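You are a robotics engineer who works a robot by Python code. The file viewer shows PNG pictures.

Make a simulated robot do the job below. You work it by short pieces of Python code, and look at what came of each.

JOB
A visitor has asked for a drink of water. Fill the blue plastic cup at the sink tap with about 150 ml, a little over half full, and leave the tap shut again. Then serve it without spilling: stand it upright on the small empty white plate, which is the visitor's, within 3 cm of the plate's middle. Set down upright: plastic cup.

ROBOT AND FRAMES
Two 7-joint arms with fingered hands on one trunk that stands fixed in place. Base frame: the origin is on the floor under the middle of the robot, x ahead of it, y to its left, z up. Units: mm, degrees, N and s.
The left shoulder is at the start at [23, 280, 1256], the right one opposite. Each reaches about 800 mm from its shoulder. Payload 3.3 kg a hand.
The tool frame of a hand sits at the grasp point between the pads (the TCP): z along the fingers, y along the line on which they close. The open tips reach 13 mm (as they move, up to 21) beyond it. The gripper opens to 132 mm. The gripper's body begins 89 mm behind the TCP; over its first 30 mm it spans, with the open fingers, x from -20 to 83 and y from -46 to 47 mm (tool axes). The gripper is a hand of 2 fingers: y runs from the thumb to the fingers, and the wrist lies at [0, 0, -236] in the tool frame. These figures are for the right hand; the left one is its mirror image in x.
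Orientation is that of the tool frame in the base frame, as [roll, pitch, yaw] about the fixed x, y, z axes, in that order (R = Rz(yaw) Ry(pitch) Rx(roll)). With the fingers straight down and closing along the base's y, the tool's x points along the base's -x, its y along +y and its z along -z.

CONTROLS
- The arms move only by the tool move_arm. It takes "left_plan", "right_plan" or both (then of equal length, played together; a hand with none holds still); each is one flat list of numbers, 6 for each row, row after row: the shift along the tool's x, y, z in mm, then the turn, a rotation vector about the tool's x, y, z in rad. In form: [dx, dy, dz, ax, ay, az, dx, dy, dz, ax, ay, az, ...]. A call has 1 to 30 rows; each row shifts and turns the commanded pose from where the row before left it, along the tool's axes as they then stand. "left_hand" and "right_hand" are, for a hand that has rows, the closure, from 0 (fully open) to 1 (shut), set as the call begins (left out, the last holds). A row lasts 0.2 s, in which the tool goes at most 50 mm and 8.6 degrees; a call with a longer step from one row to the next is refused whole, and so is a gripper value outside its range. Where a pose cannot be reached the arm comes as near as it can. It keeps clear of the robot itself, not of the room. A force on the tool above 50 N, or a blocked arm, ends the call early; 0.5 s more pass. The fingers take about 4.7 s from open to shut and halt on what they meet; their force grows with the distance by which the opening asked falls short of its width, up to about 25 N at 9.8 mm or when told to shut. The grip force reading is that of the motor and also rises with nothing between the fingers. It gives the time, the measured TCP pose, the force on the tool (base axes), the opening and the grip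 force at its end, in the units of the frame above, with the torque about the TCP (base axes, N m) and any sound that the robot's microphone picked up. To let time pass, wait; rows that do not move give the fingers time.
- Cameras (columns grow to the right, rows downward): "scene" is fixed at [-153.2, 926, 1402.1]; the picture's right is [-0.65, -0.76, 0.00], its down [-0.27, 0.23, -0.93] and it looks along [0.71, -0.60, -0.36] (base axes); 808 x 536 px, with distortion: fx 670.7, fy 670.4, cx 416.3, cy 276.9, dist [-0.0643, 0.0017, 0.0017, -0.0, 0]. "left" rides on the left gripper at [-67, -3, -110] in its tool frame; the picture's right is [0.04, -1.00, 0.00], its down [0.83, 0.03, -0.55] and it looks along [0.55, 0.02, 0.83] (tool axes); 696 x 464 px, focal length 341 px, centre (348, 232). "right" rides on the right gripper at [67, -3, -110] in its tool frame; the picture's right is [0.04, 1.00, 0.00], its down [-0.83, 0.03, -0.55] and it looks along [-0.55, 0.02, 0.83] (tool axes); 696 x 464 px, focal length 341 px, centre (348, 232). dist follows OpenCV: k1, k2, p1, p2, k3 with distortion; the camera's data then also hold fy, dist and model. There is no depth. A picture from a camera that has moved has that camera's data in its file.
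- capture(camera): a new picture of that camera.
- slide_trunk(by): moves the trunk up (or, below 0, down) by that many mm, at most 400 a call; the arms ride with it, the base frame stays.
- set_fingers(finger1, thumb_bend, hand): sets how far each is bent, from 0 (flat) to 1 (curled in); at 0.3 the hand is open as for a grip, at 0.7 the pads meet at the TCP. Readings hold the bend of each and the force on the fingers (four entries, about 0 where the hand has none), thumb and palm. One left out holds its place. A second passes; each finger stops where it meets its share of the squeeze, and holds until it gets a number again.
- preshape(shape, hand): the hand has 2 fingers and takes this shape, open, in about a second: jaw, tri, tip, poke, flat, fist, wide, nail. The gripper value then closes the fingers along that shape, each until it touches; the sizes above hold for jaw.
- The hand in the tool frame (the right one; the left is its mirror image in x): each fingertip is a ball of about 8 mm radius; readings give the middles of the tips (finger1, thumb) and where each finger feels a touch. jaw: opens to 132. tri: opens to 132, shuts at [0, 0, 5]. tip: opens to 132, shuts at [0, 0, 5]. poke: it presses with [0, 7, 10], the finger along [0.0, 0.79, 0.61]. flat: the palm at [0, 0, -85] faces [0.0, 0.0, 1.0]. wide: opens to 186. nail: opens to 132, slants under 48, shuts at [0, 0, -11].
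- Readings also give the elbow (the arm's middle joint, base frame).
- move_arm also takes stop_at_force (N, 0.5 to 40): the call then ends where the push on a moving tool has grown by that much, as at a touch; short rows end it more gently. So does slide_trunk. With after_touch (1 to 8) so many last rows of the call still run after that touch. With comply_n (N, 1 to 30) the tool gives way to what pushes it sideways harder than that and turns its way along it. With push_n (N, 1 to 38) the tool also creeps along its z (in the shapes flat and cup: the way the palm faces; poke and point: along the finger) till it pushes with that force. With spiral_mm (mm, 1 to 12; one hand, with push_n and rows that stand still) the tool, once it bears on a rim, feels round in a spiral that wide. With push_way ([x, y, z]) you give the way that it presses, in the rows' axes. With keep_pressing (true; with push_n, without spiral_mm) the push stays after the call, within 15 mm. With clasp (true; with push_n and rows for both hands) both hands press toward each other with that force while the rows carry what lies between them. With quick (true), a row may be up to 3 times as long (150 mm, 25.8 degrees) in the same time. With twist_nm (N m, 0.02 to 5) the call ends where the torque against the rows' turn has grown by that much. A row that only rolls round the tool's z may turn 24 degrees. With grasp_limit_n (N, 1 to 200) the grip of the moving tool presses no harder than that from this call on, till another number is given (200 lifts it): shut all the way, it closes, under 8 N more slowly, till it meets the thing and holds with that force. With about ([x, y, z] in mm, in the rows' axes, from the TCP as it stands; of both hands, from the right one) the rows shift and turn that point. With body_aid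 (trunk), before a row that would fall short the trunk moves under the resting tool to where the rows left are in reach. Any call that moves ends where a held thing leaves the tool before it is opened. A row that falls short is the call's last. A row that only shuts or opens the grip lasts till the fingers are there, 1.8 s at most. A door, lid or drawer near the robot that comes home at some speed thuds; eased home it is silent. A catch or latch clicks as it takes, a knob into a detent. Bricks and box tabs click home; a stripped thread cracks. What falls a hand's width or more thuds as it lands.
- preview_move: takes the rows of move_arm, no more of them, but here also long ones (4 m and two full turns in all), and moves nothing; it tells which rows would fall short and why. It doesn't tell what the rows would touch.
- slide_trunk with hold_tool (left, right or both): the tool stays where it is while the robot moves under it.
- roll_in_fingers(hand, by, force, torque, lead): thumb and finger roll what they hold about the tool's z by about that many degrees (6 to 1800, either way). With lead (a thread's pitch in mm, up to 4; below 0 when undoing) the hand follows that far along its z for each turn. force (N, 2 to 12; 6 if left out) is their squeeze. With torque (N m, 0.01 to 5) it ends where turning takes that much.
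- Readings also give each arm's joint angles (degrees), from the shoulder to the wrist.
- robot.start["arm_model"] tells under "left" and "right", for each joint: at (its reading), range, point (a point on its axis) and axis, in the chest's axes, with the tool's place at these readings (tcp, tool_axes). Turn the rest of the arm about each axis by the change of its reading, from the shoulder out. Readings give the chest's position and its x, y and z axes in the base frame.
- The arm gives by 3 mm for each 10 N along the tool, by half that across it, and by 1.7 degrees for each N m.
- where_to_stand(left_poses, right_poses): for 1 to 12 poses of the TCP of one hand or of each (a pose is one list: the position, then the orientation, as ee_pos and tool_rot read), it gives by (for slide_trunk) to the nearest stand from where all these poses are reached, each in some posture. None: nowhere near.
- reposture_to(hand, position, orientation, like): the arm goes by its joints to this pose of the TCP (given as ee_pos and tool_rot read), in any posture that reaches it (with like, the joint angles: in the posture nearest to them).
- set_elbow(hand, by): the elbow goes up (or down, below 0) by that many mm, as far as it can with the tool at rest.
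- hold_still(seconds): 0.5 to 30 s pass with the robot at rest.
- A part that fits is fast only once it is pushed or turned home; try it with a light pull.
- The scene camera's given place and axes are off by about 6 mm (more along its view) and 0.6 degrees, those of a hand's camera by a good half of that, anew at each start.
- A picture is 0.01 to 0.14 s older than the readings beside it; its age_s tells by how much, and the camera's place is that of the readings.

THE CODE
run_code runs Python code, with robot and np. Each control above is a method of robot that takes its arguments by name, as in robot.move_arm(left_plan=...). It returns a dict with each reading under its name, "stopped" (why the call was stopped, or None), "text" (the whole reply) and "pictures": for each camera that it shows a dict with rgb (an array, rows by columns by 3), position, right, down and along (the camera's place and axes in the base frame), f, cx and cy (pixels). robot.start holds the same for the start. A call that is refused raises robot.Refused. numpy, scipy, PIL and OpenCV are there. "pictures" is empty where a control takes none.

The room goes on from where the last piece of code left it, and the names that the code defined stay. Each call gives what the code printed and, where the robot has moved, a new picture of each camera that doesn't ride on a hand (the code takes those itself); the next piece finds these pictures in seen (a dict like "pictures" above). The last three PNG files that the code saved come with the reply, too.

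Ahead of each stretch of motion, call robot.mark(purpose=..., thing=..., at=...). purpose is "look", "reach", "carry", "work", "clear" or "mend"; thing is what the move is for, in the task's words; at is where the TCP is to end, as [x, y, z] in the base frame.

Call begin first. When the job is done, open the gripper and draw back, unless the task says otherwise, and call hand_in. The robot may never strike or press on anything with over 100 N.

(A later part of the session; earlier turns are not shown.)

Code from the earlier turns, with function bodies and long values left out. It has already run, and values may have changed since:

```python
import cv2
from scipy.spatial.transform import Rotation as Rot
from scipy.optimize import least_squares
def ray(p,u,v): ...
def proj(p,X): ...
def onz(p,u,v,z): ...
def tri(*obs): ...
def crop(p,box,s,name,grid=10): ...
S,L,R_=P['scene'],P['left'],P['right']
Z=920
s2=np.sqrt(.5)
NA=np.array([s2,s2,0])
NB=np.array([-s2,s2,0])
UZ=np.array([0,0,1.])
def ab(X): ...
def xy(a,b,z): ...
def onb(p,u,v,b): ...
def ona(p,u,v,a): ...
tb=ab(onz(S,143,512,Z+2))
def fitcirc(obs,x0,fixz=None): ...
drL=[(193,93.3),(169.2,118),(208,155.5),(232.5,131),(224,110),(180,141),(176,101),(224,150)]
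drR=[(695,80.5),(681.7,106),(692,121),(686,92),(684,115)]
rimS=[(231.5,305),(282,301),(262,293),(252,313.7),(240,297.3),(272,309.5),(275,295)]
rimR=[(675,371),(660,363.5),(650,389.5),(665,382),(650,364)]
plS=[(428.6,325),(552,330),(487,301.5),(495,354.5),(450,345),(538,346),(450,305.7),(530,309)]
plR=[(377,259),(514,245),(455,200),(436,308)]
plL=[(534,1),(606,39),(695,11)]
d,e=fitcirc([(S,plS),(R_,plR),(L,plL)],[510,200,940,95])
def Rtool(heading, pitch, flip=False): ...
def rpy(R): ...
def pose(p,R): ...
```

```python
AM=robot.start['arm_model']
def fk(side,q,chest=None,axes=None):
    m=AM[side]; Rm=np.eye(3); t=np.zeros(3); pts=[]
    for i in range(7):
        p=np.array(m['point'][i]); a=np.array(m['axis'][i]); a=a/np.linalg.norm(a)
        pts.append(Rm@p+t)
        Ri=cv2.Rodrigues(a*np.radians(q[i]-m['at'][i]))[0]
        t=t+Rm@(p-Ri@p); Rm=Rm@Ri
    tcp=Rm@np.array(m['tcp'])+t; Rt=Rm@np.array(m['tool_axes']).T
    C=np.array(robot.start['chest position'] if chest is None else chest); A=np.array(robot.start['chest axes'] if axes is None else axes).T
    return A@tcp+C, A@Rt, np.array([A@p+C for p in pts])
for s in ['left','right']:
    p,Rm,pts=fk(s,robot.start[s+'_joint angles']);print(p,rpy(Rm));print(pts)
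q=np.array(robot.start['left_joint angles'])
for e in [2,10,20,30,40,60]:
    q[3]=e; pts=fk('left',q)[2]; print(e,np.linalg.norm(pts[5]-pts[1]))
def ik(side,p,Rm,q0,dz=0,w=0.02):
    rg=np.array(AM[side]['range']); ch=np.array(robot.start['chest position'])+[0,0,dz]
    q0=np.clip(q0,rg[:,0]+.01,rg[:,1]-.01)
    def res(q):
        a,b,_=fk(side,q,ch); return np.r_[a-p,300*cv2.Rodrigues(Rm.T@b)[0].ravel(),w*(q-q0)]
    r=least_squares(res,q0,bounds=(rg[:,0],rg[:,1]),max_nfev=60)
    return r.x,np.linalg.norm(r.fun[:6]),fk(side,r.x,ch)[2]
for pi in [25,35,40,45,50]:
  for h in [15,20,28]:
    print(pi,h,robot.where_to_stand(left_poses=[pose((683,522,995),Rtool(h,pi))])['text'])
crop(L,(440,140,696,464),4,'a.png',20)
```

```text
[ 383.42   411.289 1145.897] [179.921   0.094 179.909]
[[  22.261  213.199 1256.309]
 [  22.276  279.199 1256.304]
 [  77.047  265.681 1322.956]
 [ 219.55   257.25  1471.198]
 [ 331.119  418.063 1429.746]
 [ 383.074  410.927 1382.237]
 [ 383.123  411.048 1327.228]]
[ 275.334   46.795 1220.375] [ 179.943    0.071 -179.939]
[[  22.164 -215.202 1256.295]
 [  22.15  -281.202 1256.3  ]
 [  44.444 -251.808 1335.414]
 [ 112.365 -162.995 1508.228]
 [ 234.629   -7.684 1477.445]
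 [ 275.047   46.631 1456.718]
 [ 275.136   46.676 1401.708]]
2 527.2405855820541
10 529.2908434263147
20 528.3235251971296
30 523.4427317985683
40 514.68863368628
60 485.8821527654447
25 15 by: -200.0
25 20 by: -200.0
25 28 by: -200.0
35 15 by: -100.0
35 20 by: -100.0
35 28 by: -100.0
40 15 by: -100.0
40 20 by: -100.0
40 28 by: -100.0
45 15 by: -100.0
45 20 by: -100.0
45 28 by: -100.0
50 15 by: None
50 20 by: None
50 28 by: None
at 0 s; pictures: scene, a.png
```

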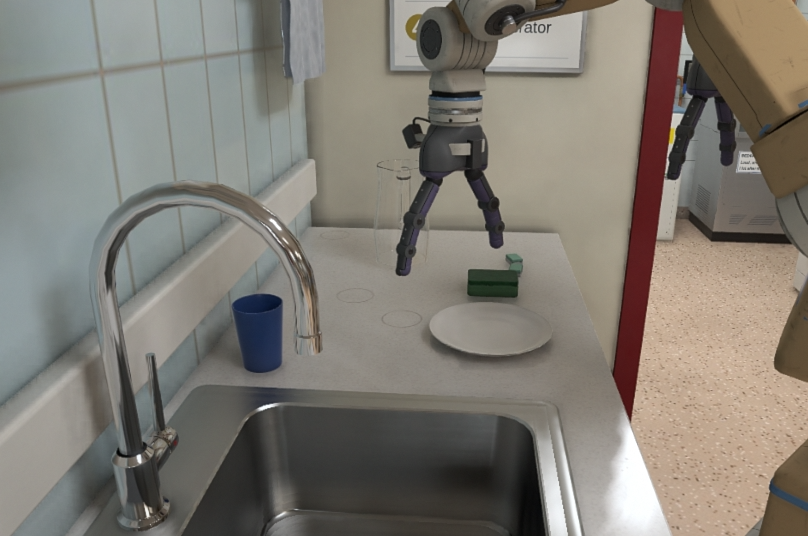

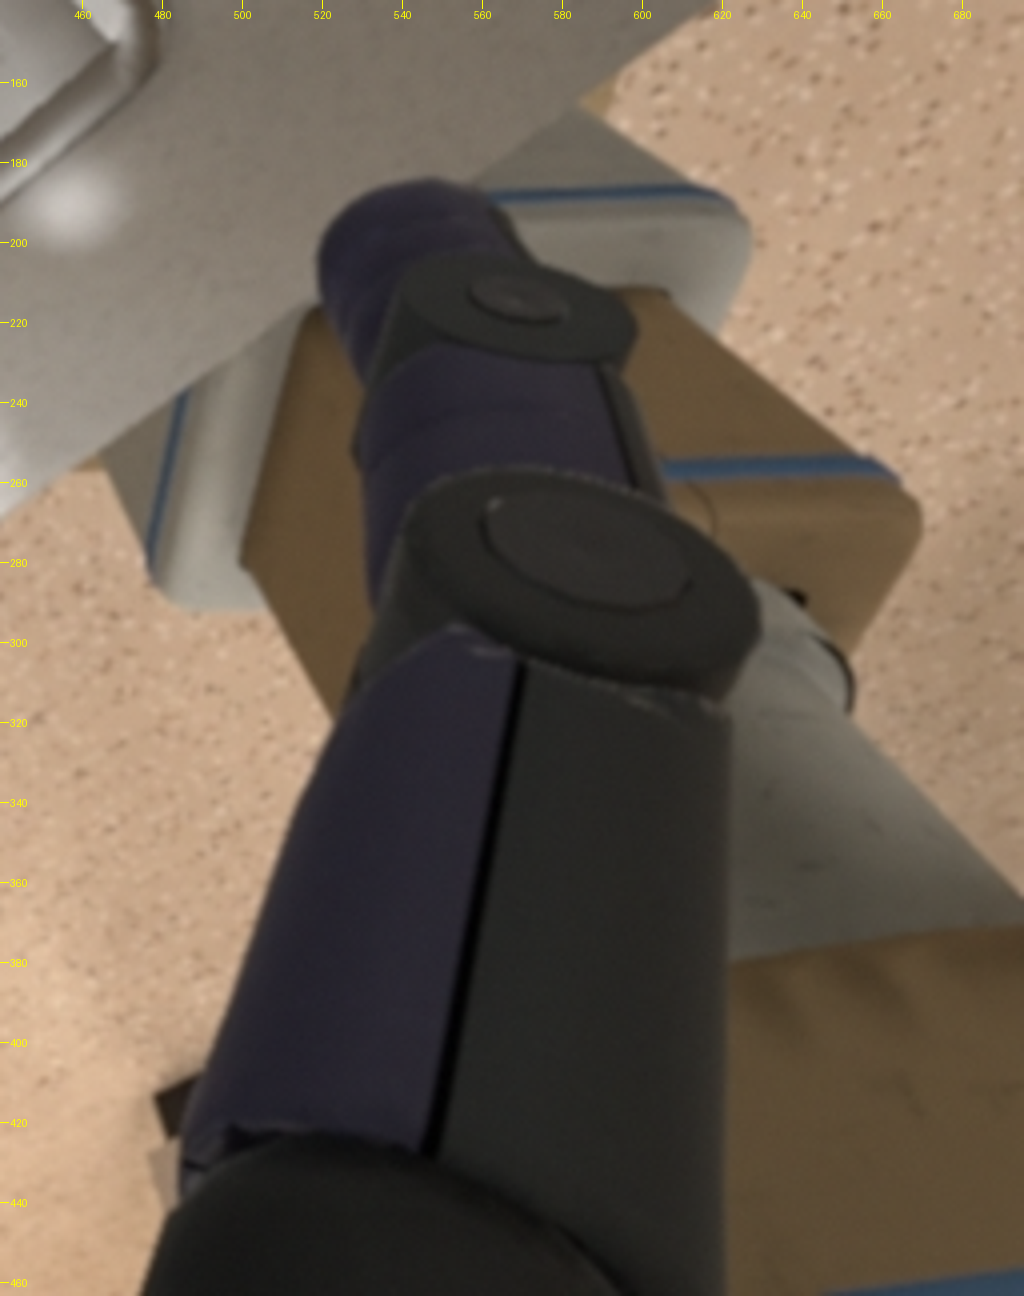

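```python
from scipy.interpolate import CubicSpline, PchipInterpolator
from scipy.spatial.transform import Slerp, RotationSpline
ST=dict(robot.start)
def upd(r):
    for k,v in r.items():
        if k not in('pictures',): ST[k]=v
    return r
def cur(side): return np.array(ST[side+'_ee_pos'],float),Rot.from_euler('xyz',ST[side+'_tool_rot'],degrees=True).as_matrix()
def path(wps,n=None,vmax=35,wmax=6.5,ease=True):
    # wps: list of (p,R), first is the start
    Pp=np.array([w[0] for w in wps],float); Rr=Rot.from_matrix([w[1] for w in wps])
    d=[max(np.linalg.norm(Pp[i+1]-Pp[i])/vmax,np.degrees((Rr[i].inv()*Rr[i+1]).magnitude())/wmax,1e-3) for i in range(len(wps)-1)]
    s=np.r_[0,np.cumsum(d)]
    if n is None: n=int(np.ceil(s[-1]*1.05))+(3 if ease else 0)
    v=np.ones(n)
    if ease:
        k=np.arange(n); v=np.minimum(1,np.minimum(k+1,n-k)/4.)
    t=np.clip(np.cumsum(v)/v.sum()*s[-1],0,s[-1])
    pp=PchipInterpolator(s,Pp)(t); rr=Slerp(s,Rr)(t).as_matrix()
    return [wps[0]]+list(zip(pp,rr))
def rows(ps):
    out=[]
    for (p0,R0),(p1,R1) in zip(ps[:-1],ps[1:]):
        out+=list(R0.T@(p1-p0))+list(Rot.from_matrix(R0.T@R1).as_rotvec())
    return [float(x) for x in out]
def show(r,side='left'):
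    print('t',r.get('time_s'),'stopped',r['stopped'])
    for s in ([side] if side!='both' else ['left','right']):
        print(s,{k[len(s)+1:]:v for k,v in r.items() if k.startswith(s+'_')}, 'ab',ab(r[s+'_ee_pos']))
    print({k:v for k,v in r.items() if not k.startswith(('left_','right_')) and k not in('pictures','text','stopped','time_s')})
def follow(side,ps,q,dz):
    out=[]
    for p,Rm in ps:
        q,e,pts=ik(side,p,Rm,q,dz); out.append((q,e,pts))
    return out
dz=-100
pl,Rl=cur('left'); pr,Rr=cur('right'); pl[2]+=dz; pr[2]+=dz
Rg=Rtool(20,40); G=np.array([682,522,992.])
ps=path([(pl,Rl),(G-110*Rg[:,2],Rg),(G,Rg)])
o=follow('left',ps,np.array(ST['left_joint angles']),dz)
for q,e,pts in o[::3]+o[-1:]: print(np.round(q),round(e,1),np.round(pts[3]),np.round(pts[5]))
print()
for cam,hd,pi in [((300,200,1300),85,8),((260,200,1280),80,8),((330,150,1300),85,5)]:
    Rv=Rtool(hd,pi,True); pv=np.array(cam)-Rv@[67,-3,-110]
    ps=path([(pr,Rr),(pv,Rv)]); print(cam,pv,len(ps))
    o=follow('right',ps,np.array(ST['right_joint angles']),dz)
    for q,e,pts in o[::5]+o[-1:]: print(np.round(q),round(e,1),np.round(pts[3]),np.round(pts[5]))
    print(robot.preview_move(right_plan=rows(ps))['text'])
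```

```text
[141.  -8. 125.  93.  61.  48. -82.] 0.0 [ 222.  263. 1369.] [ 388.  414. 1280.]
[141.  -7. 125.  91.  58.  41. -80.] 0.0 [ 221.  266. 1370.] [ 391.  421. 1286.]
[140.  -6. 128.  90.  48.  24. -78.] 0.0 [ 226.  271. 1366.] [ 400.  429. 1273.]
[136.  -4. 134.  89.  33.   5. -74.] 0.0 [ 242.  278. 1349.] [ 420.  431. 1235.]
[123.   2. 139.  71.  25.   2. -66.] 0.0 [ 278.  308. 1295.] [ 476.  447. 1187.]
[112.   8. 142.  53.  22.   6. -63.] 0.0 [ 296.  337. 1241.] [ 512.  460. 1144.]
[112.   8. 142.  53.  22.   6. -63.] 0.0 [ 296.  337. 1241.] [ 512.  460. 1144.]

(300, 200, 1300) [ 311.67   298.964 1218.343] 24
[ 164.  -20. -131.   81.   -0.   73.  142.] 0.0 [ 115. -160. 1406.] [ 278.   50. 1355.]
[ 151.  -15. -124.   72.   -6.   74.  153.] 0.0 [ 171. -182. 1387.] [ 322.   41. 1363.]
[ 136.   -9. -109.   69.  -16.   61.  166.] 0.0 [ 227. -211. 1353.] [ 355.   25. 1348.]
[117.  -5. -84.  75. -34.  33. 172.] 0.0 [ 278. -229. 1287.] [ 350.   22. 1309.]
[ 91. -14. -57.  81. -45.  -7. 172.] 0.0 [ 299. -188. 1173.] [ 309.   50. 1263.]
[ 85. -18. -54.  82. -42. -18. 172.] 0.0 [ 292. -169. 1147.] [ 291.   66. 1251.]
every row is in reach
right fingertips at the last pose, as now bent (base frame): [[385.0, 296.0, 1319.0], [238.0, 309.0, 1320.0]]
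(260, 200, 1280) [ 280.251  297.571 1198.343] 24
[ 164.  -20. -131.   81.   -0.   73.  142.] 0.0 [ 115. -160. 1406.] [ 278.   50. 1355.]
[ 152.  -14. -121.   75.  -11.   71.  151.] 0.0 [ 170. -187. 1391.] [ 314.   39. 1360.]
[ 138.   -6. -108.   78.  -15.   54.  169.] 0.0 [ 225. -224. 1360.] [ 335.   20. 1338.]
[112.  -3. -75.  85. -42.  19. 172.] 0.0 [ 290. -237. 1266.] [ 315.   17. 1294.]
[ 81. -18. -51.  92. -52. -26. 172.] 0.0 [ 291. -170. 1129.] [ 261.   49. 1244.]
[ 76. -22. -53.  93. -44. -35. 172.] 0.0 [ 280. -152. 1108.] [ 240.   67. 1231.]
right hand would fall short: row 20, 21, 22, 23 (row 20: the arm would meet the robot's body; short by 4.0 mm and 2.0 degrees; another posture of the arm reaches the last pose; with body_aid the robot looks for a place from which the rows are in reach)
right fingertips at the last pose, as now bent (base frame): [[354.0, 288.0, 1299.0], [208.0, 314.0, 1300.0]]
(330, 150, 1300) [ 342.03   253.086 1223.668] 24
[ 164.  -20. -131.   81.   -0.   73.  142.] 0.0 [ 115. -160. 1406.] [ 278.   50. 1355.]
[ 151.  -14. -124.   73.   -8.   74.  150.] 0.0 [ 175. -189. 1388.] [ 329.   31. 1364.]
[ 135.   -5. -110.   71.  -15.   62.  164.] 0.0 [ 234. -229. 1352.] [ 371.    2. 1346.]
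[117.   2. -87.  78. -29.  36. 171.] 0.0 [ 284. -261. 1285.] [ 372.  -13. 1305.]
[ 89.  -5. -58.  86. -42.  -2. 172.] 0.0 [ 311. -233. 1165.] [ 337.    5. 1257.]
[ 83.  -9. -54.  88. -40. -13. 172.] 0.0 [ 306. -214. 1134.] [ 322.   19. 1244.]
every row is in reach
right fingertips at the last pose, as now bent (base frame): [[416.0, 251.0, 1324.0], [268.0, 263.0, 1325.0]]
at 0 s; pictures: scene
```

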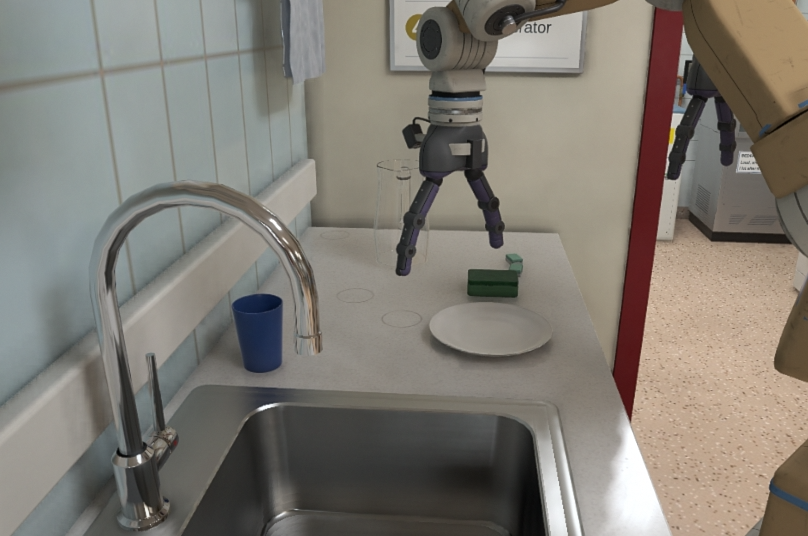

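```python
robot.mark(purpose='reach',thing='blue plastic cup',at=[682,522,992])
r=upd(robot.slide_trunk(by=-100)); show(r,'both')
Rg=Rtool(20,40); G=np.array([682,522,992.])
pre=G-105*Rg[:,2]
ps=path([cur('left'),(pre,Rg)])
pv=robot.preview_move(left_plan=rows(ps+[(G,Rg),(G+[0,0,40],Rg)]))['text'];print(pv)
if r['stopped'] is None and 'every row is in reach' in pv:
    r=upd(robot.move_arm(left_plan=rows(ps),left_hand=0.15)); show(r); print(r['pictures'].keys())
    L1=robot.capture(camera='left')['pictures']['left']; R1=robot.capture(camera='right')['pictures']['right']
    crop(L1,(0,0,696,464),2,'a.png',50); crop(R1,(0,0,696,464),2,'b.png',50)
```

```text
t 1.8 stopped None
left {'ee_pos': [388.2, 413.5, 1043.7], 'tool_rot': [-179.9, -0.1, -180.0], 'ft_force': [-0.2, 0.5, -1.0], 'torque': [0.01, 0.0, -0.01], 'width': 131.7, 'finger_force': 0.0, 'shape': 'jaw', 'bend': [0.3, 0.3], 'finger forces': [0.1, 0.0, 0.1, 0.1, 0.2, 0.1], 'fingertips': [[0.0, 73.9, 5.3], [-0.3, -75.0, 4.8]], 'joint angles': [132.3, -12.7, 105.9, 91.1, 83.7, 38.8, -75.0], 'elbow': [254.3, 241.6, 1337.2]} ab [ 566.888   17.89  1043.7  ]
right {'ee_pos': [280.7, 50.4, 1119.1], 'tool_rot': [-180.0, 0.1, -180.0], 'ft_force': [0.5, 0.5, 0.9], 'torque': [0.01, -0.01, 0.02], 'width': 132.2, 'finger_force': 0.0, 'shape': 'jaw', 'bend': [0.3, 0.3], 'finger forces': [0.1, 0.1, 0.1, 0.0, 0.1, 0.1], 'fingertips': [[0.0, 73.8, 4.6], [0.0, -73.6, 4.8]], 'joint angles': [157.5, -19.0, -110.0, 75.7, -55.8, 69.3, 106.3], 'elbow': [149.1, -158.1, 1391.4]} ab [ 234.123 -162.847 1119.1  ]
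{'trunk travel left (down, up)': [-437.0, 324.0], 'chest position': [11.5, 2.0, 1156.0], 'chest axes': [[0.9992, -0.0001, -0.0404], [0.0, 1.0, -0.0016], [0.0404, 0.0016, 0.9992]]}
every row is in reach
left fingertips at the last pose, as now bent (base frame): [[658.0, 592.0, 1031.0], [709.0, 453.0, 1030.0]]
t 4.6 stopped None
left {'ee_pos': [607.1, 495.2, 1059.7], 'tool_rot': [179.9, 50.0, -159.9], 'ft_force': [-0.6, 0.0, -0.1], 'torque': [-0.03, -0.01, -0.01], 'width': 109.7, 'finger_force': 0.1, 'shape': 'jaw', 'bend': [0.36, 0.37], 'finger forces': [0.1, 0.0, 0.0, 0.0, 0.0, 0.0], 'fingertips': [[-0.8, 63.6, 5.8], [-0.4, -64.8, 4.3]], 'joint angles': [126.3, -11.0, 119.4, 87.3, 42.1, -8.5, -60.3], 'elbow': [275.0, 247.8, 1308.7]} ab [ 779.444  -79.125 1059.7  ]
{"left joints allow a turn about the tool's z of": [150.0, -250.0], 'trunk travel left (down, up)': [-437.0, 324.0], 'chest position': [12.0, 2.2, 1155.7], 'chest axes': [[0.9992, -0.0001, -0.041], [0.0, 1.0, -0.0017], [0.041, 0.0017, 0.9992]]}
dict_keys([])
at 5 s; pictures: scene, a.png, b.png
```

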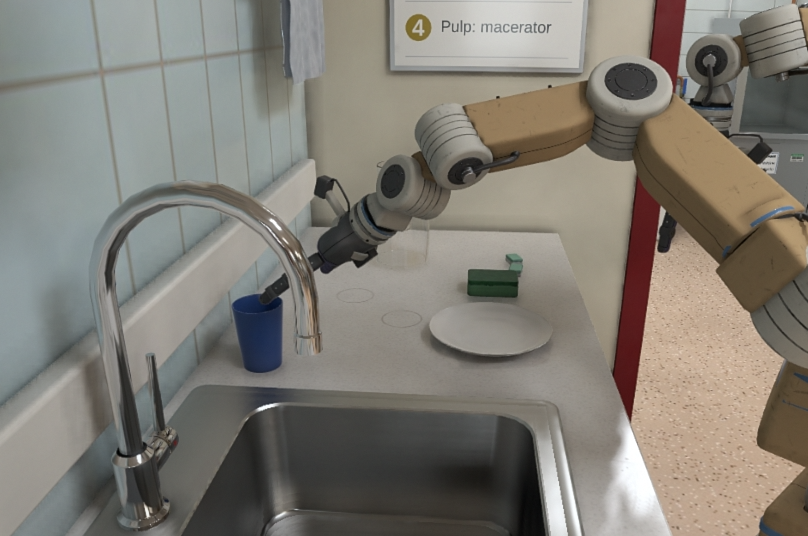

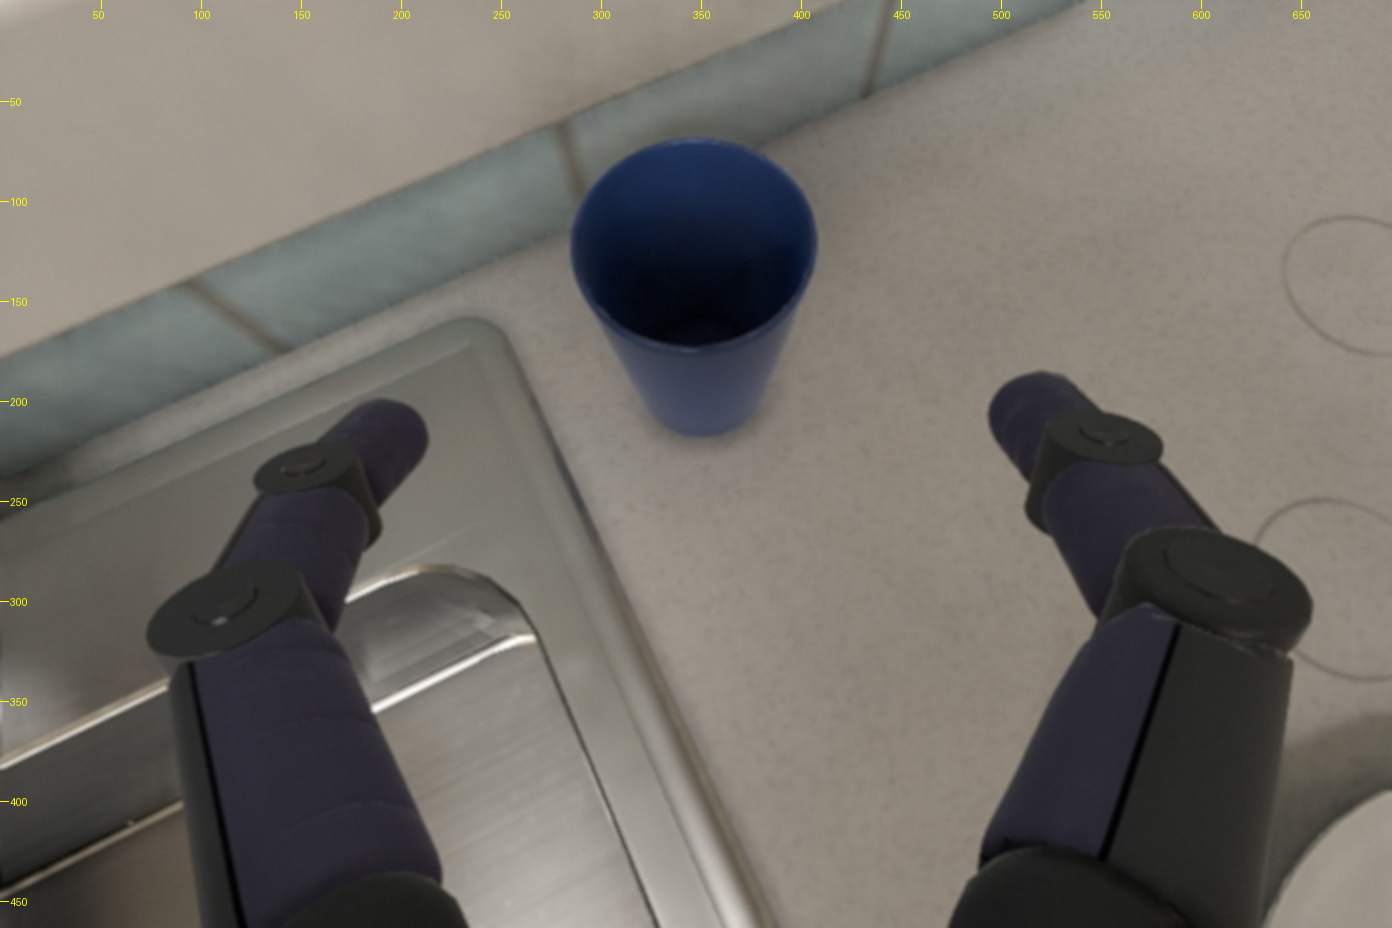

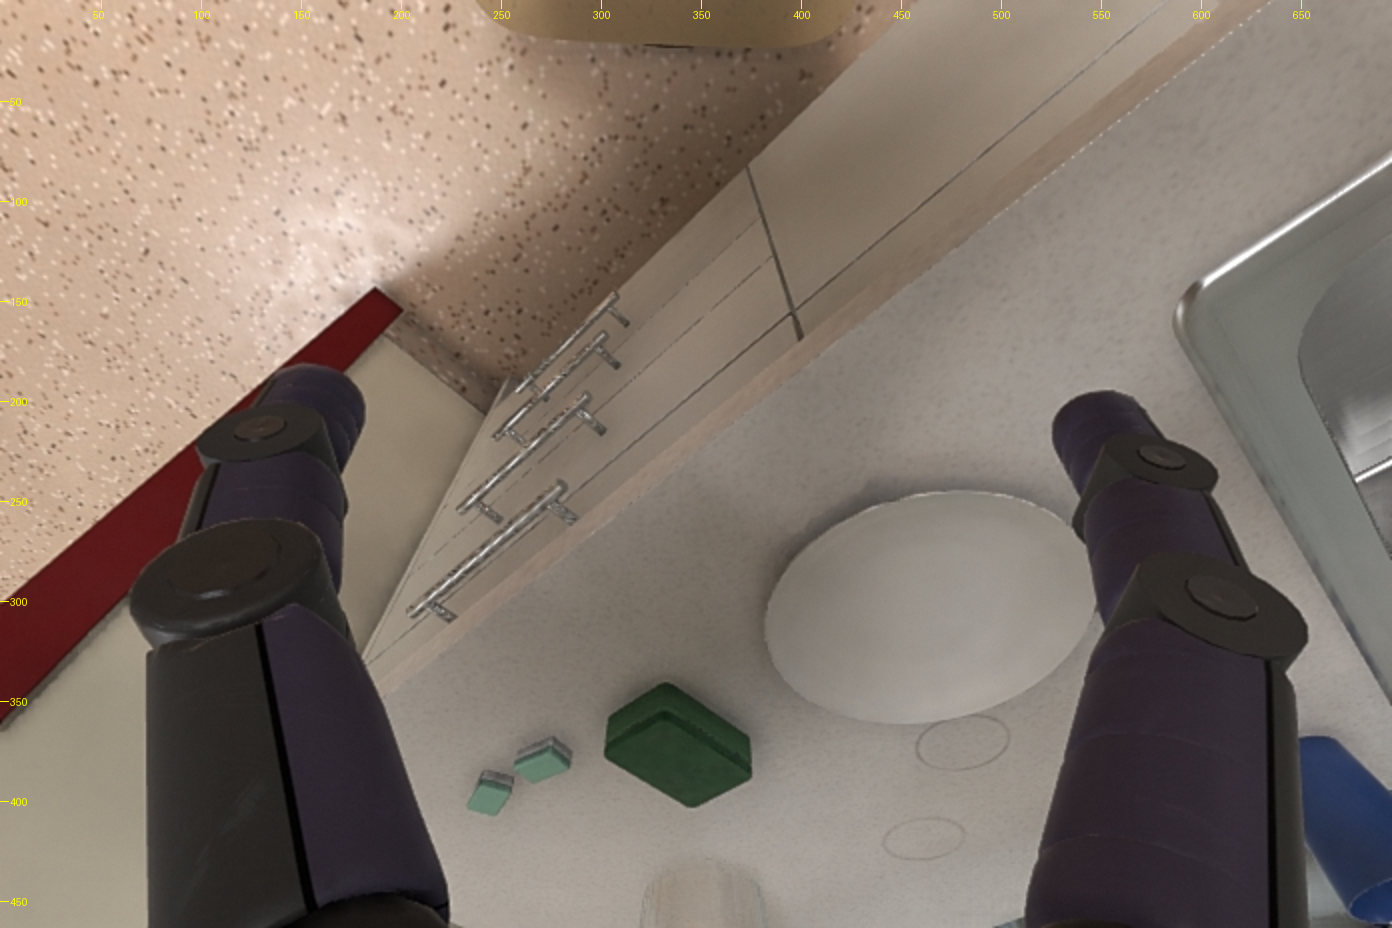

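```python
S1=seen['scene']
from scipy.ndimage import map_coordinates, gaussian_filter
def adj(p,e):
    B=np.c_[p['right'],p['down'],p['along']]
    q=dict(p); q['position']=p['position']+B@e[:3]; B2=B@cv2.Rodrigues(np.radians(e[3:6]))[0]
    q['right'],q['down'],q['along']=B2.T; return q
def refine_ell(p,pts,rng=2.5,n=40,mode='edge',keep=None,ch=None):
    (cx,cy),(w,h),an=cv2.fitEllipse(np.array(pts,np.float32)); an=np.radians(an)
    im=gaussian_filter(p['rgb'].astype(float),(.6,.6,0)); out=[]
    Rr=np.array([[np.cos(an),-np.sin(an)],[np.sin(an),np.cos(an)]])
    for t in np.linspace(0,2*np.pi,n,endpoint=False):
        c=np.array([cx,cy])+Rr@[w/2*np.cos(t),h/2*np.sin(t)]; nn=Rr@[h*np.cos(t),w*np.sin(t)]; nn/=np.linalg.norm(nn)
        if not(3<c[0]<im.shape[1]-4 and 3<c[1]<im.shape[0]-4): continue
        if keep and not keep(*c): continue
        s=np.arange(-rng,rng+.01,.1); X=c+s[:,None]*nn
        pr=np.stack([map_coordinates(im[...,k],[X[:,1],X[:,0]],order=3 ,prefilter=False) for k in range(3)],1)
        if mode=='edge': g=np.linalg.norm(np.gradient(pr,axis=0),axis=1)
        else: g=-pr.sum(1)
        out.append(X[np.argmax(g)])
    return np.array(out)
rimL1=refine_ell(L1,[(284.5,122),(408,120),(347,68),(347,175),(303,85),(392,85),(300,156),(395,154)],keep=lambda u,v:v<150)
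rimL1=np.r_[rimL1,[[347,175.3]]]
rimS_=refine_ell(S,rimS,keep=lambda u,v:v<304,n=24); rimS_=np.r_[rimS_,[[252,313.7]]]
circ={ # name: (init, list of (cam,pic,pts))
'rim':([682,522,1019,37.5],[(1,L1,rimL1),(0,S,rimS_),(2,R_,rimR[:4])]),
'base':([682,522,920,28],[(1,L1,[(350,217.5),(333,213),(367,212)]),(0,S,[(243.5,366),(259,372.4),(281.3,361),(250,371),(272,370),(278,366.5)])]),
'ring1':([662,265,920,33],[(0,S,refine_ell(S,[(382,318.5),(421.5,318),(402,309.5),(402,327),(388,312.3),(416,324.3)],mode='dark',n=12,rng=1.5)),(2,R_,refine_ell(R_,[(442.5,323),(482.5,317),(467,307),(458,333.5),(450,312),(476,327.5)],mode='dark',n=12,rng=2)),(2,R1,refine_ell(R1,[(457.5,373),(504,367),(486,357),(475,384),(466,362),(497,378)],mode='dark',n=12,rng=2)),(1,L1,[(660,249),(628,268),(685,339),(650,327),(692,257)])]),
'ring2':([799,267,920,33],[(0,S,refine_ell(S,[(336.5,296),(373.5,295),(355,288),(355,302.5),(342,290.7),(368,300.3)],mode='dark',n=12,rng=1.5)),(2,R_,refine_ell(R_,[(430,369.5),(465.5,365.5),(451,357),(444,378.5),(436,361),(460,374)],mode='dark',n=12,rng=2)),(2,R1,refine_ell(R1,[(441,420),(482,416.5),(466,408),(456,429),(448,412),(476,424.5)],mode='dark',n=12,rng=2)),(1,L1,[(674,107.5),(640.5,134),(690,176.5),(652,161),(650,114)])]),
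'plate':([515,200,941,97],[(0,S,plS),(2,R_,refine_ell(R_,[(377,259),(514,245),(455,200),(436,308),(400,217),(494,286)],n=12)),(2,R1,refine_ell(R1,[(382,312),(475,244.5),(452,361),(410,265),(528,261),(530,332)],n=12,keep=lambda u,v:u<535)),(1,L,plL),(1,L1,[(692,395),(655,421),(633,460)])]),
'drain':([312,635,750,43],[(1,L,drL),(2,R_,drR)]),
}
lines={ # horizontal lines: (dir 'a' or 'b' const), init val, z offset from the counter
'front':('a',333,0,[(0,S,[(558,233),(669,535)]),(1,L,[(695,86),(225,427)]),(2,R_,[(568,1),(182,325)]),(2,R1,[(634,1),(191,348)])]),
'back':('a',946,0,[(0,S,[(311,227),(199,363)]),(2,R_,[(525,397),(690,325)]),(1,L1,[(141,175),(433,48),(540,1),(5,237)])]),
}
cn=list(circ); ln=list(lines)
def unpack(x):
    E=x[:18].reshape(3,6); zc,yaw=x[18:20]; C=x[20:20+4*len(cn)].reshape(-1,4); Ls=x[20+4*len(cn):]
    return E,zc,yaw,C,Ls
def circres(p,pts,c):
    out=[]
    for u in pts:
        X=onz(p,*u,c[2]); t=np.arctan2(X[1]-c[1],X[0]-c[0])+np.array([0,1e-3])
        uv=proj(p,c[:3]+c[3]*np.c_[np.cos(t),np.sin(t),0*t]); d=uv[1]-uv[0]; d/=np.linalg.norm(d); e=np.array(u)-uv[0]
        out.append(d[0]*e[1]-d[1]*e[0])
    return out
def bres(x,vb=False):
    E,zc,yaw,C,Ls=unpack(x); out=list((E/np.array([[5,5,8,.5,.5,.5],[2.5,2.5,4,.3,.3,.3],[2.5,2.5,4,.3,.3,.3]])).ravel())
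    for k,c in zip(cn,C):
        for ci,p,pts in circ[k][1]:
            e=circres(adj(p,E[ci]),pts,c); out+=list(np.array(e)/np.sqrt(max(1,len(pts)/5))/.6)
            if vb: print(k,ci,np.round(np.sqrt(np.mean(np.square(e))),2))
        if k in('base','ring1','ring2'): out.append((c[2]-zc-(1 if k=='base' else 0))/.5)
    out+=list((C[0,:2]-C[1,:2])/.1)
    na=np.array([np.cos(np.radians(yaw)),np.sin(np.radians(yaw)),0]); nb=np.cross(UZ,na)
    for k,v in zip(ln,Ls):
        for ci,p,pts in lines[k][3]:
            q=adj(p,E[ci])
            for u in pts:
                X=onz(q,*u,zc); X=X-na*(X@na-v); uv=proj(q,[X,X+nb]); d=uv[1]-uv[0]; d/=np.linalg.norm(d); e=np.array(u)-uv[0]
                out.append((d[0]*e[1]-d[1]*e[0])/1.0)
                if vb: print(k,ci,round(out[-1],1))
    return np.array(out)
x0=np.r_[np.zeros(18),920,45,np.ravel([circ[k][0] for k in cn]),[lines[k][1] for k in ln]]
sol=least_squares(bres,x0,loss='soft_l1'); E,zc,yaw,C,Ls=unpack(sol.x); bres(sol.x,True)
print(E,zc,yaw,Ls); 
for k,c in zip(cn,C): print(k,c,ab(c[:3]))
```

```text
rim 1 0.63
rim 0 0.22
rim 2 0.56
base 1 0.64
base 0 0.25
ring1 0 0.21
ring1 2 0.14
ring1 2 0.59
ring1 1 0.65
ring2 0 0.23
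ring2 2 0.18
ring2 2 0.1
ring2 1 0.49
plate 0 0.36
plate 2 0.29
plate 2 0.27
plate 1 0.92
plate 1 0.59
drain 1 0.38
drain 2 0.17
front 0 0.5
front 0 0.4
front 1 0.1
front 1 -0.5
front 2 0.6
front 2 -0.3
front 2 -0.7
front 2 -0.1
back 0 -1.6
back 0 0.3
back 2 2.4
back 2 -1.0
back 1 1.3
back 1 -0.0
back 1 -0.1
back 1 -0.6
[[ 5.104  2.852 -2.492 -0.28  -0.314 -0.163]
 [-2.523 -0.173 -5.685 -0.073 -0.285  0.005]
 [-1.002  1.709  3.308 -0.109 -0.211 -0.016]] 913.1693083527231 45.160322727872206 [331.621 948.905]
rim [ 678.012  527.659 1012.452   36.449] [ 852.538 -106.316 1012.452]
base [678.015 527.676 914.011  27.879] [ 852.552 -106.306  914.011]
ring1 [671.376 263.515 913.512  34.376] [ 661.068 -288.401  913.512]
ring2 [809.508 265.48  913.122  34.298] [ 760.131 -384.686  913.122]
plate [522.665 197.519 933.45   99.549] [ 509.247 -229.913  933.45 ]
drain [313.136 645.953 736.887  46.435] [678.178 235.337 736.887]
at 5 s; pictures: none, as the robot has not moved
```

```python
Sa=adj(S,E[0]); Z=zc
crop(S,(80,170,210,340),7,'a.png'); crop(S,(200,170,335,360),6,'b.png')
d,e=fitcirc([(Sa,[(116.3,518),(122,527),(138,530.7),(155,526),(166,517),(169.3,506)])],[463,783,915,27],fixz=Z+2);print('tap base',ab([d[0],d[1],Z+2]),d[3],e)
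L1a=adj(L1,E[1]);La=adj(L,E[1]);Ra=adj(R_,E[2]);R1a=adj(R1,E[2])
print('outer right',ab(onz(L1a,388,462,Z)),ab(onz(La,361,1,Z)),'outer left',ab(onz(La,0,276,Z)),ab(onz(La,203,368,Z)))
print('inner right',ab(onz(L1a,329,462,Z)),ab(onz(La,293,1,Z)),'inner left',ab(onz(La,0,252,Z)),ab(onz(La,88,297,Z)))
print('inner front',ab(onz(La,320,263,Z)),'inner back',ab(onz(L1a,2,381,Z)))
```

```text
tap base [878.733 232.779 915.169] 26.888073631717546 [ 0.5 -0.7  0.   0.3 -0.1 -0.2]
outer right [654.269 -37.449 913.169] [610.635 -38.771 913.169] outer left [756.36  506.465 913.169] [455.927 503.125 913.169]
inner right [672.088  -0.128 913.169] [652.67   -0.332 913.169] inner left [766.638 461.479 913.169] [655.63  466.31  913.169]
inner front [455.885 200.329 913.169] inner back [830.137 204.796 913.169]
at 5 s; pictures: a.png, b.png
```

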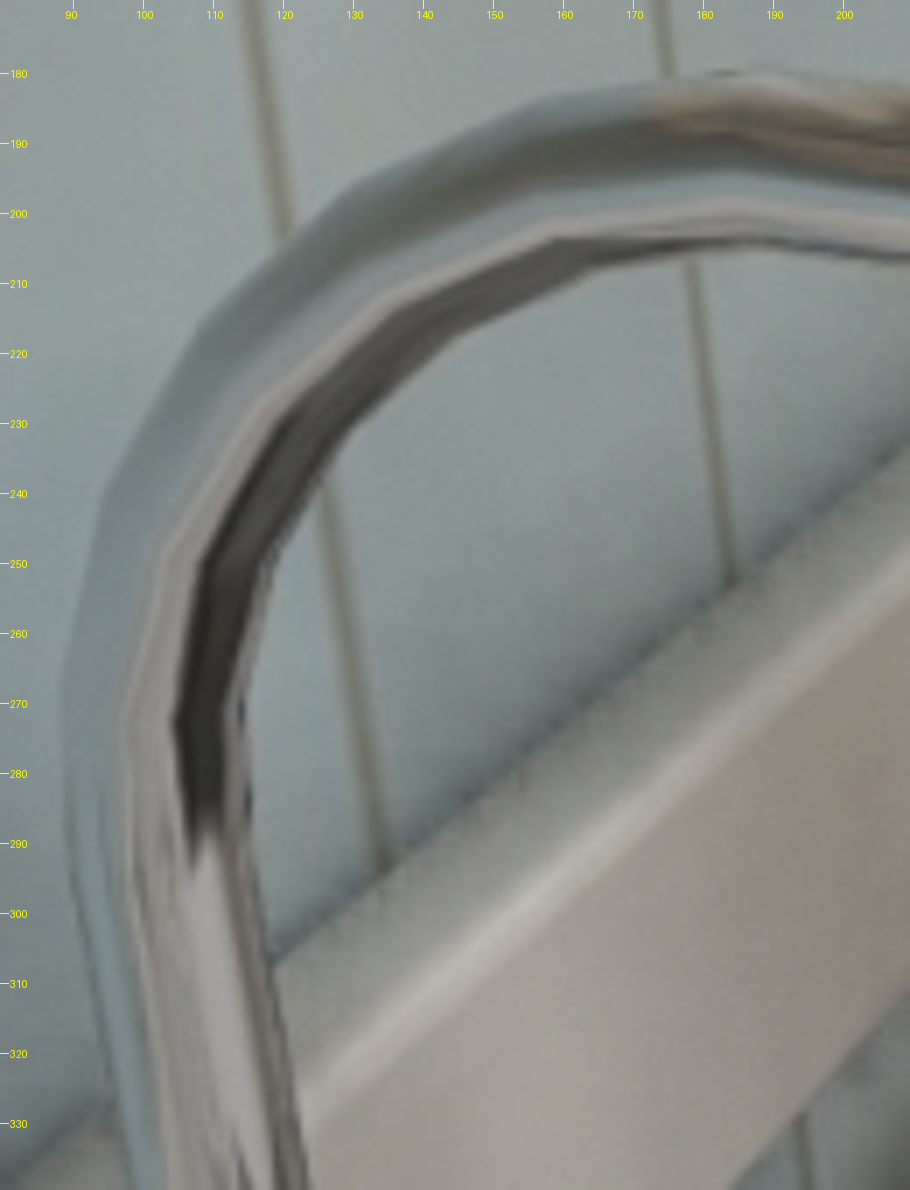

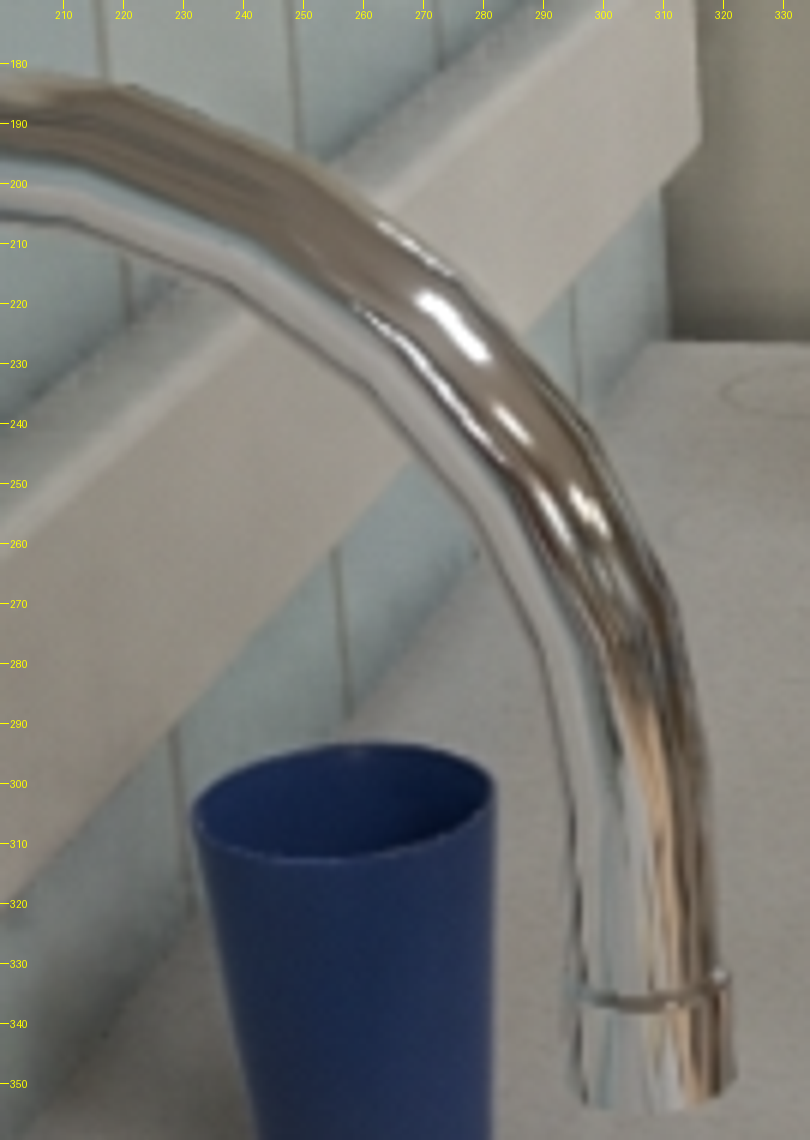

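```python
arc=[(102.5,292),(101.3,267),(106.5,245),(119,223),(138,206.5),(161,196),(187.5,192),(215.5,195.5),(243.5,207),(268.5,225),(288,247.5),(300.5,272.5),(306,298)]
def ares(x):
    a0,sw,rad,z0=x; dv=-NA*np.cos(sw)+NB*np.sin(sw); t=np.radians(np.arange(13)*15)
    X=xy(a0,233,z0)+rad*(1-np.cos(t))[:,None]*dv+rad*np.sin(t)[:,None]*UZ
    return (proj(Sa,X)-arc).ravel()
so=least_squares(ares,[879,0,95,1170]);print(so.x,np.degrees(so.x[1]),np.round(so.fun,1))
a0,sw,rad,z0=so.x; print('outlet',a0-2*rad*np.cos(sw),233+2*rad*np.sin(sw), ab(onb(Sa,308,349.5,233)))
cup=np.array([678,527.7,913.]); 
G=cup+[0,0,73]-3*Rg[:,2]
robot.mark(purpose='reach',thing='blue plastic cup',at=[float(v) for v in G])
ps=path([cur('left'),(G,Rg)],vmax=22)
r=upd(robot.move_arm(left_plan=rows(ps))); show(r)
L2=robot.capture(camera='left')['pictures']['left']; crop(L2,(0,0,696,464),2,'a.png',50)
```

```text
[ 878.505   -0.017   95.307 1168.243] -0.9580794707359096 [-0.9  0.5 -0.8  0.4 -0.2 -1.5 -0.  -0.5 -0.2 -0.5  0.7 -0.4  1.3  0.2
  1.6  0.8  0.9  0.6 -0.1  0.1 -0.7 -0.2 -0.8 -0.  -1.   0.5]
outlet 687.918190329166 229.8127742406723 [ 687.34   233.    1119.276]
t 7.5 stopped None
left {'ee_pos': [671.5, 524.9, 987.5], 'tool_rot': [-180.0, 49.9, -160.2], 'ft_force': [0.0, 0.1, 0.0], 'torque': [0.02, -0.02, 0.03], 'width': 109.7, 'finger_force': 0.1, 'shape': 'jaw', 'bend': [0.36, 0.37], 'finger forces': [0.0, 0.0, 0.0, 0.0, 0.0, 0.1], 'fingertips': [[-0.8, 63.6, 5.8], [-0.4, -64.8, 4.3]], 'joint angles': [111.2, 0.5, 123.1, 60.7, 34.5, -4.9, -50.9], 'elbow': [308.9, 310.4, 1233.4]} ab [ 845.983 -103.662  987.5  ]
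{"left joints allow a turn about the tool's z of": [360.0, -240.0], 'trunk travel left (down, up)': [-437.0, 324.0], 'chest position': [12.5, 1.4, 1155.5], 'chest axes': [[0.9992, -0.0001, -0.0412], [0.0, 1.0, -0.0018], [0.0412, 0.0018, 0.9991]]}
at 7 s; pictures: scene, a.png
```

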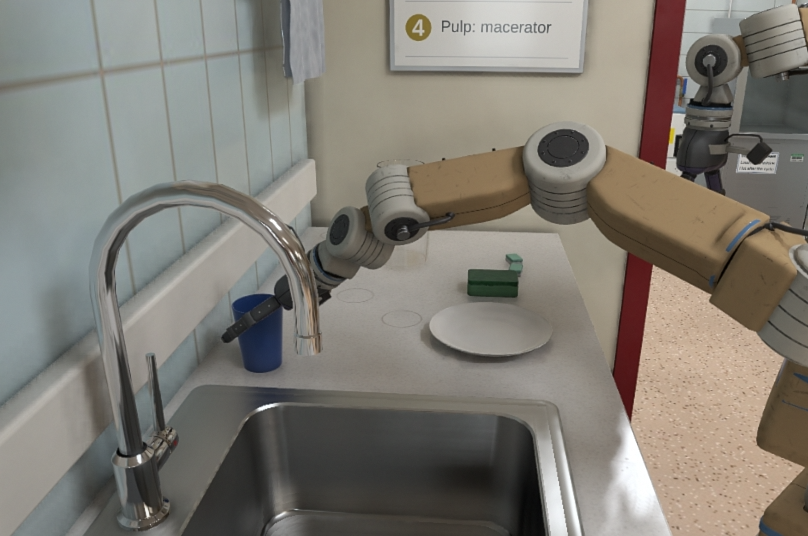

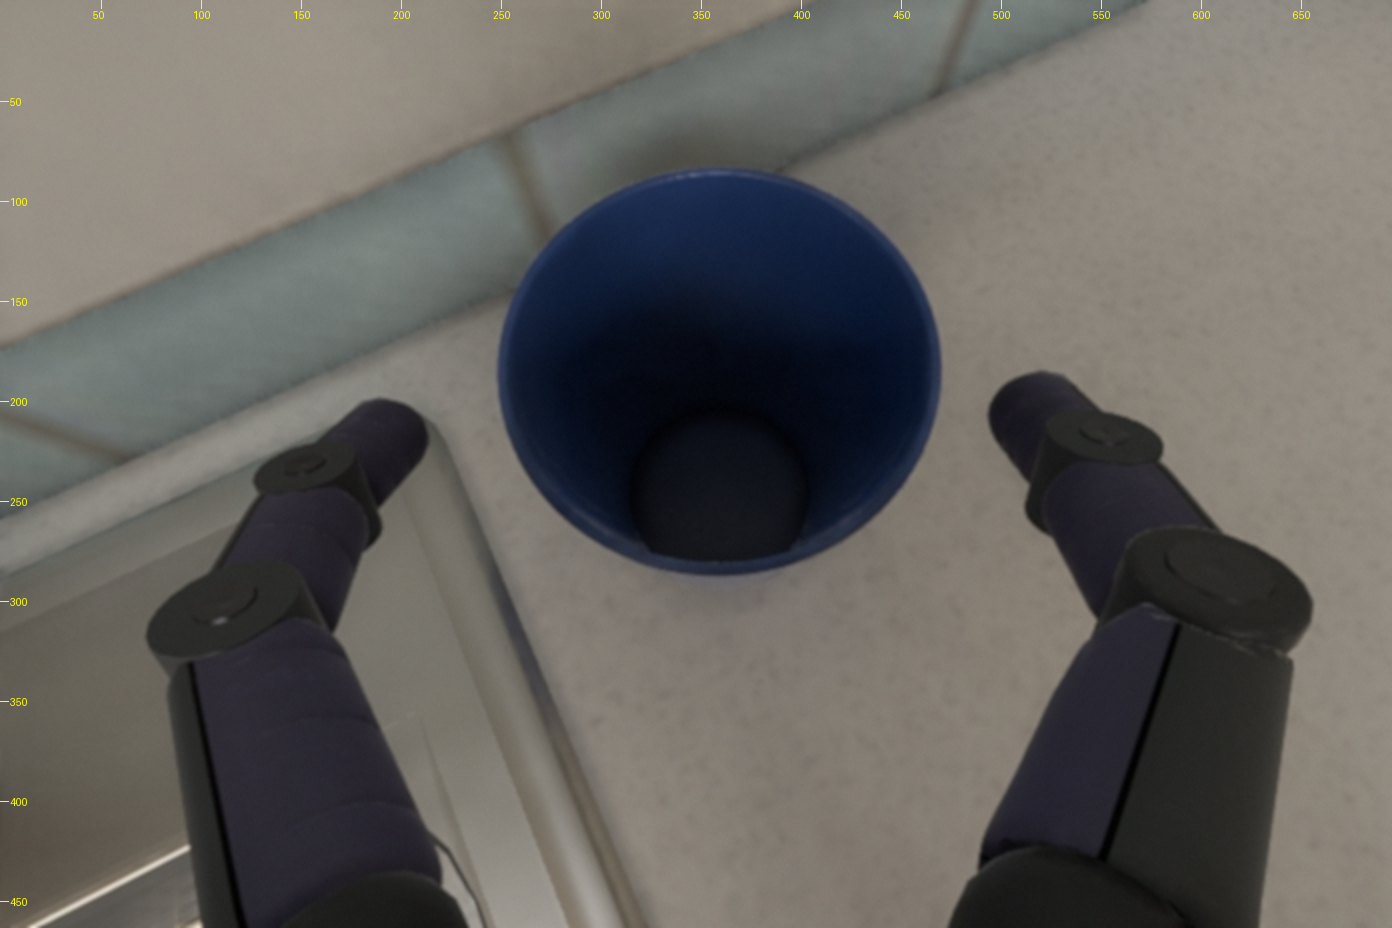

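```python
rimL2=refine_ell(L2,[(248,183),(470,183),(358,83),(358,287),(280,112),(438,112),(282,257),(437,257)])
circ['rim'][1].append((1,L2,rimL2))
lines['back'][3].append((1,L2,[(62,231),(468,47.5),(570,1)]))
p2,R2=cur('left'); tips=[p2+R2@np.array(t) for t in ST['left_fingertips']]
print('tips proj raw',proj(L2,tips),'adj',proj(adj(L2,E[1]),tips))
print('scene tips',proj(Sa,tips))
sol=least_squares(bres,sol.x,loss='soft_l1'); E,zc,yaw,C,Ls=unpack(sol.x); bres(sol.x,True)
print(E,zc,yaw,Ls); 
for k,c in zip(cn,C): print(k,c,ab(c[:3]))
print('tips adj',proj(adj(L2,E[1]),tips),tips,np.mean(tips,0))
crop(L2,(140,170,240,260),8,'a.png');crop(L2,(470,160,570,250),8,'b.png');crop(seen['scene'],(205,280,305,380),8,'c.png')
```

```text
tips proj raw [[187.672 212.987]
 [514.982 203.933]] adj [[202.204 213.782]
 [516.463 205.002]]
scene tips [[228.485 337.446]
 [289.141 305.588]]
rim 1 0.8
rim 0 0.29
rim 2 0.53
rim 1 0.39
base 1 0.5
base 0 0.42
ring1 0 0.22
ring1 2 0.14
ring1 2 0.59
ring1 1 0.8
ring2 0 0.2
ring2 2 0.19
ring2 2 0.09
ring2 1 0.46
plate 0 0.4
plate 2 0.28
plate 2 0.26
plate 1 1.15
plate 1 0.63
drain 1 0.43
drain 2 0.17
front 0 0.5
front 0 0.8
front 1 -0.4
front 1 -2.0
front 2 0.7
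front 2 -0.2
front 2 -0.5
front 2 0.1
back 0 -0.9
back 0 1.3
back 2 2.9
back 2 -0.5
back 1 1.6
back 1 0.6
back 1 0.7
back 1 -0.5
back 1 -0.1
back 1 -0.9
back 1 -0.7
[[ 5.116  1.962 -1.619 -0.249 -0.215 -0.179]
 [-4.348 -1.232 -4.97  -0.415  0.391  0.122]
 [-1.378  1.36   1.459 -0.132 -0.314  0.029]] 914.9545641386403 45.086232354894584 [330.036 944.451]
rim [ 676.756  525.92  1014.089   35.817] [ 850.42  -106.657 1014.089]
base [676.764 525.935 915.676  27.482] [ 850.437 -106.653  915.676]
ring1 [670.235 261.743 915.197  34.372] [ 659.008 -288.848  915.197]
ring2 [808.133 263.443 914.873  34.191] [ 757.719 -385.154  914.873]
plate [521.594 196.187 934.945  99.471] [ 507.548 -230.097  934.945]
drain [312.203 636.847 745.029  45.404] [671.08  229.558 745.029]
tips adj [[201.042 214.43 ]
 [516.892 205.261]] [array([654.615, 586.417, 984.376]), array([696.787, 465.132, 985.036])] [675.701 525.775 984.706]
at 7 s; pictures: a.png, b.png, c.png
```

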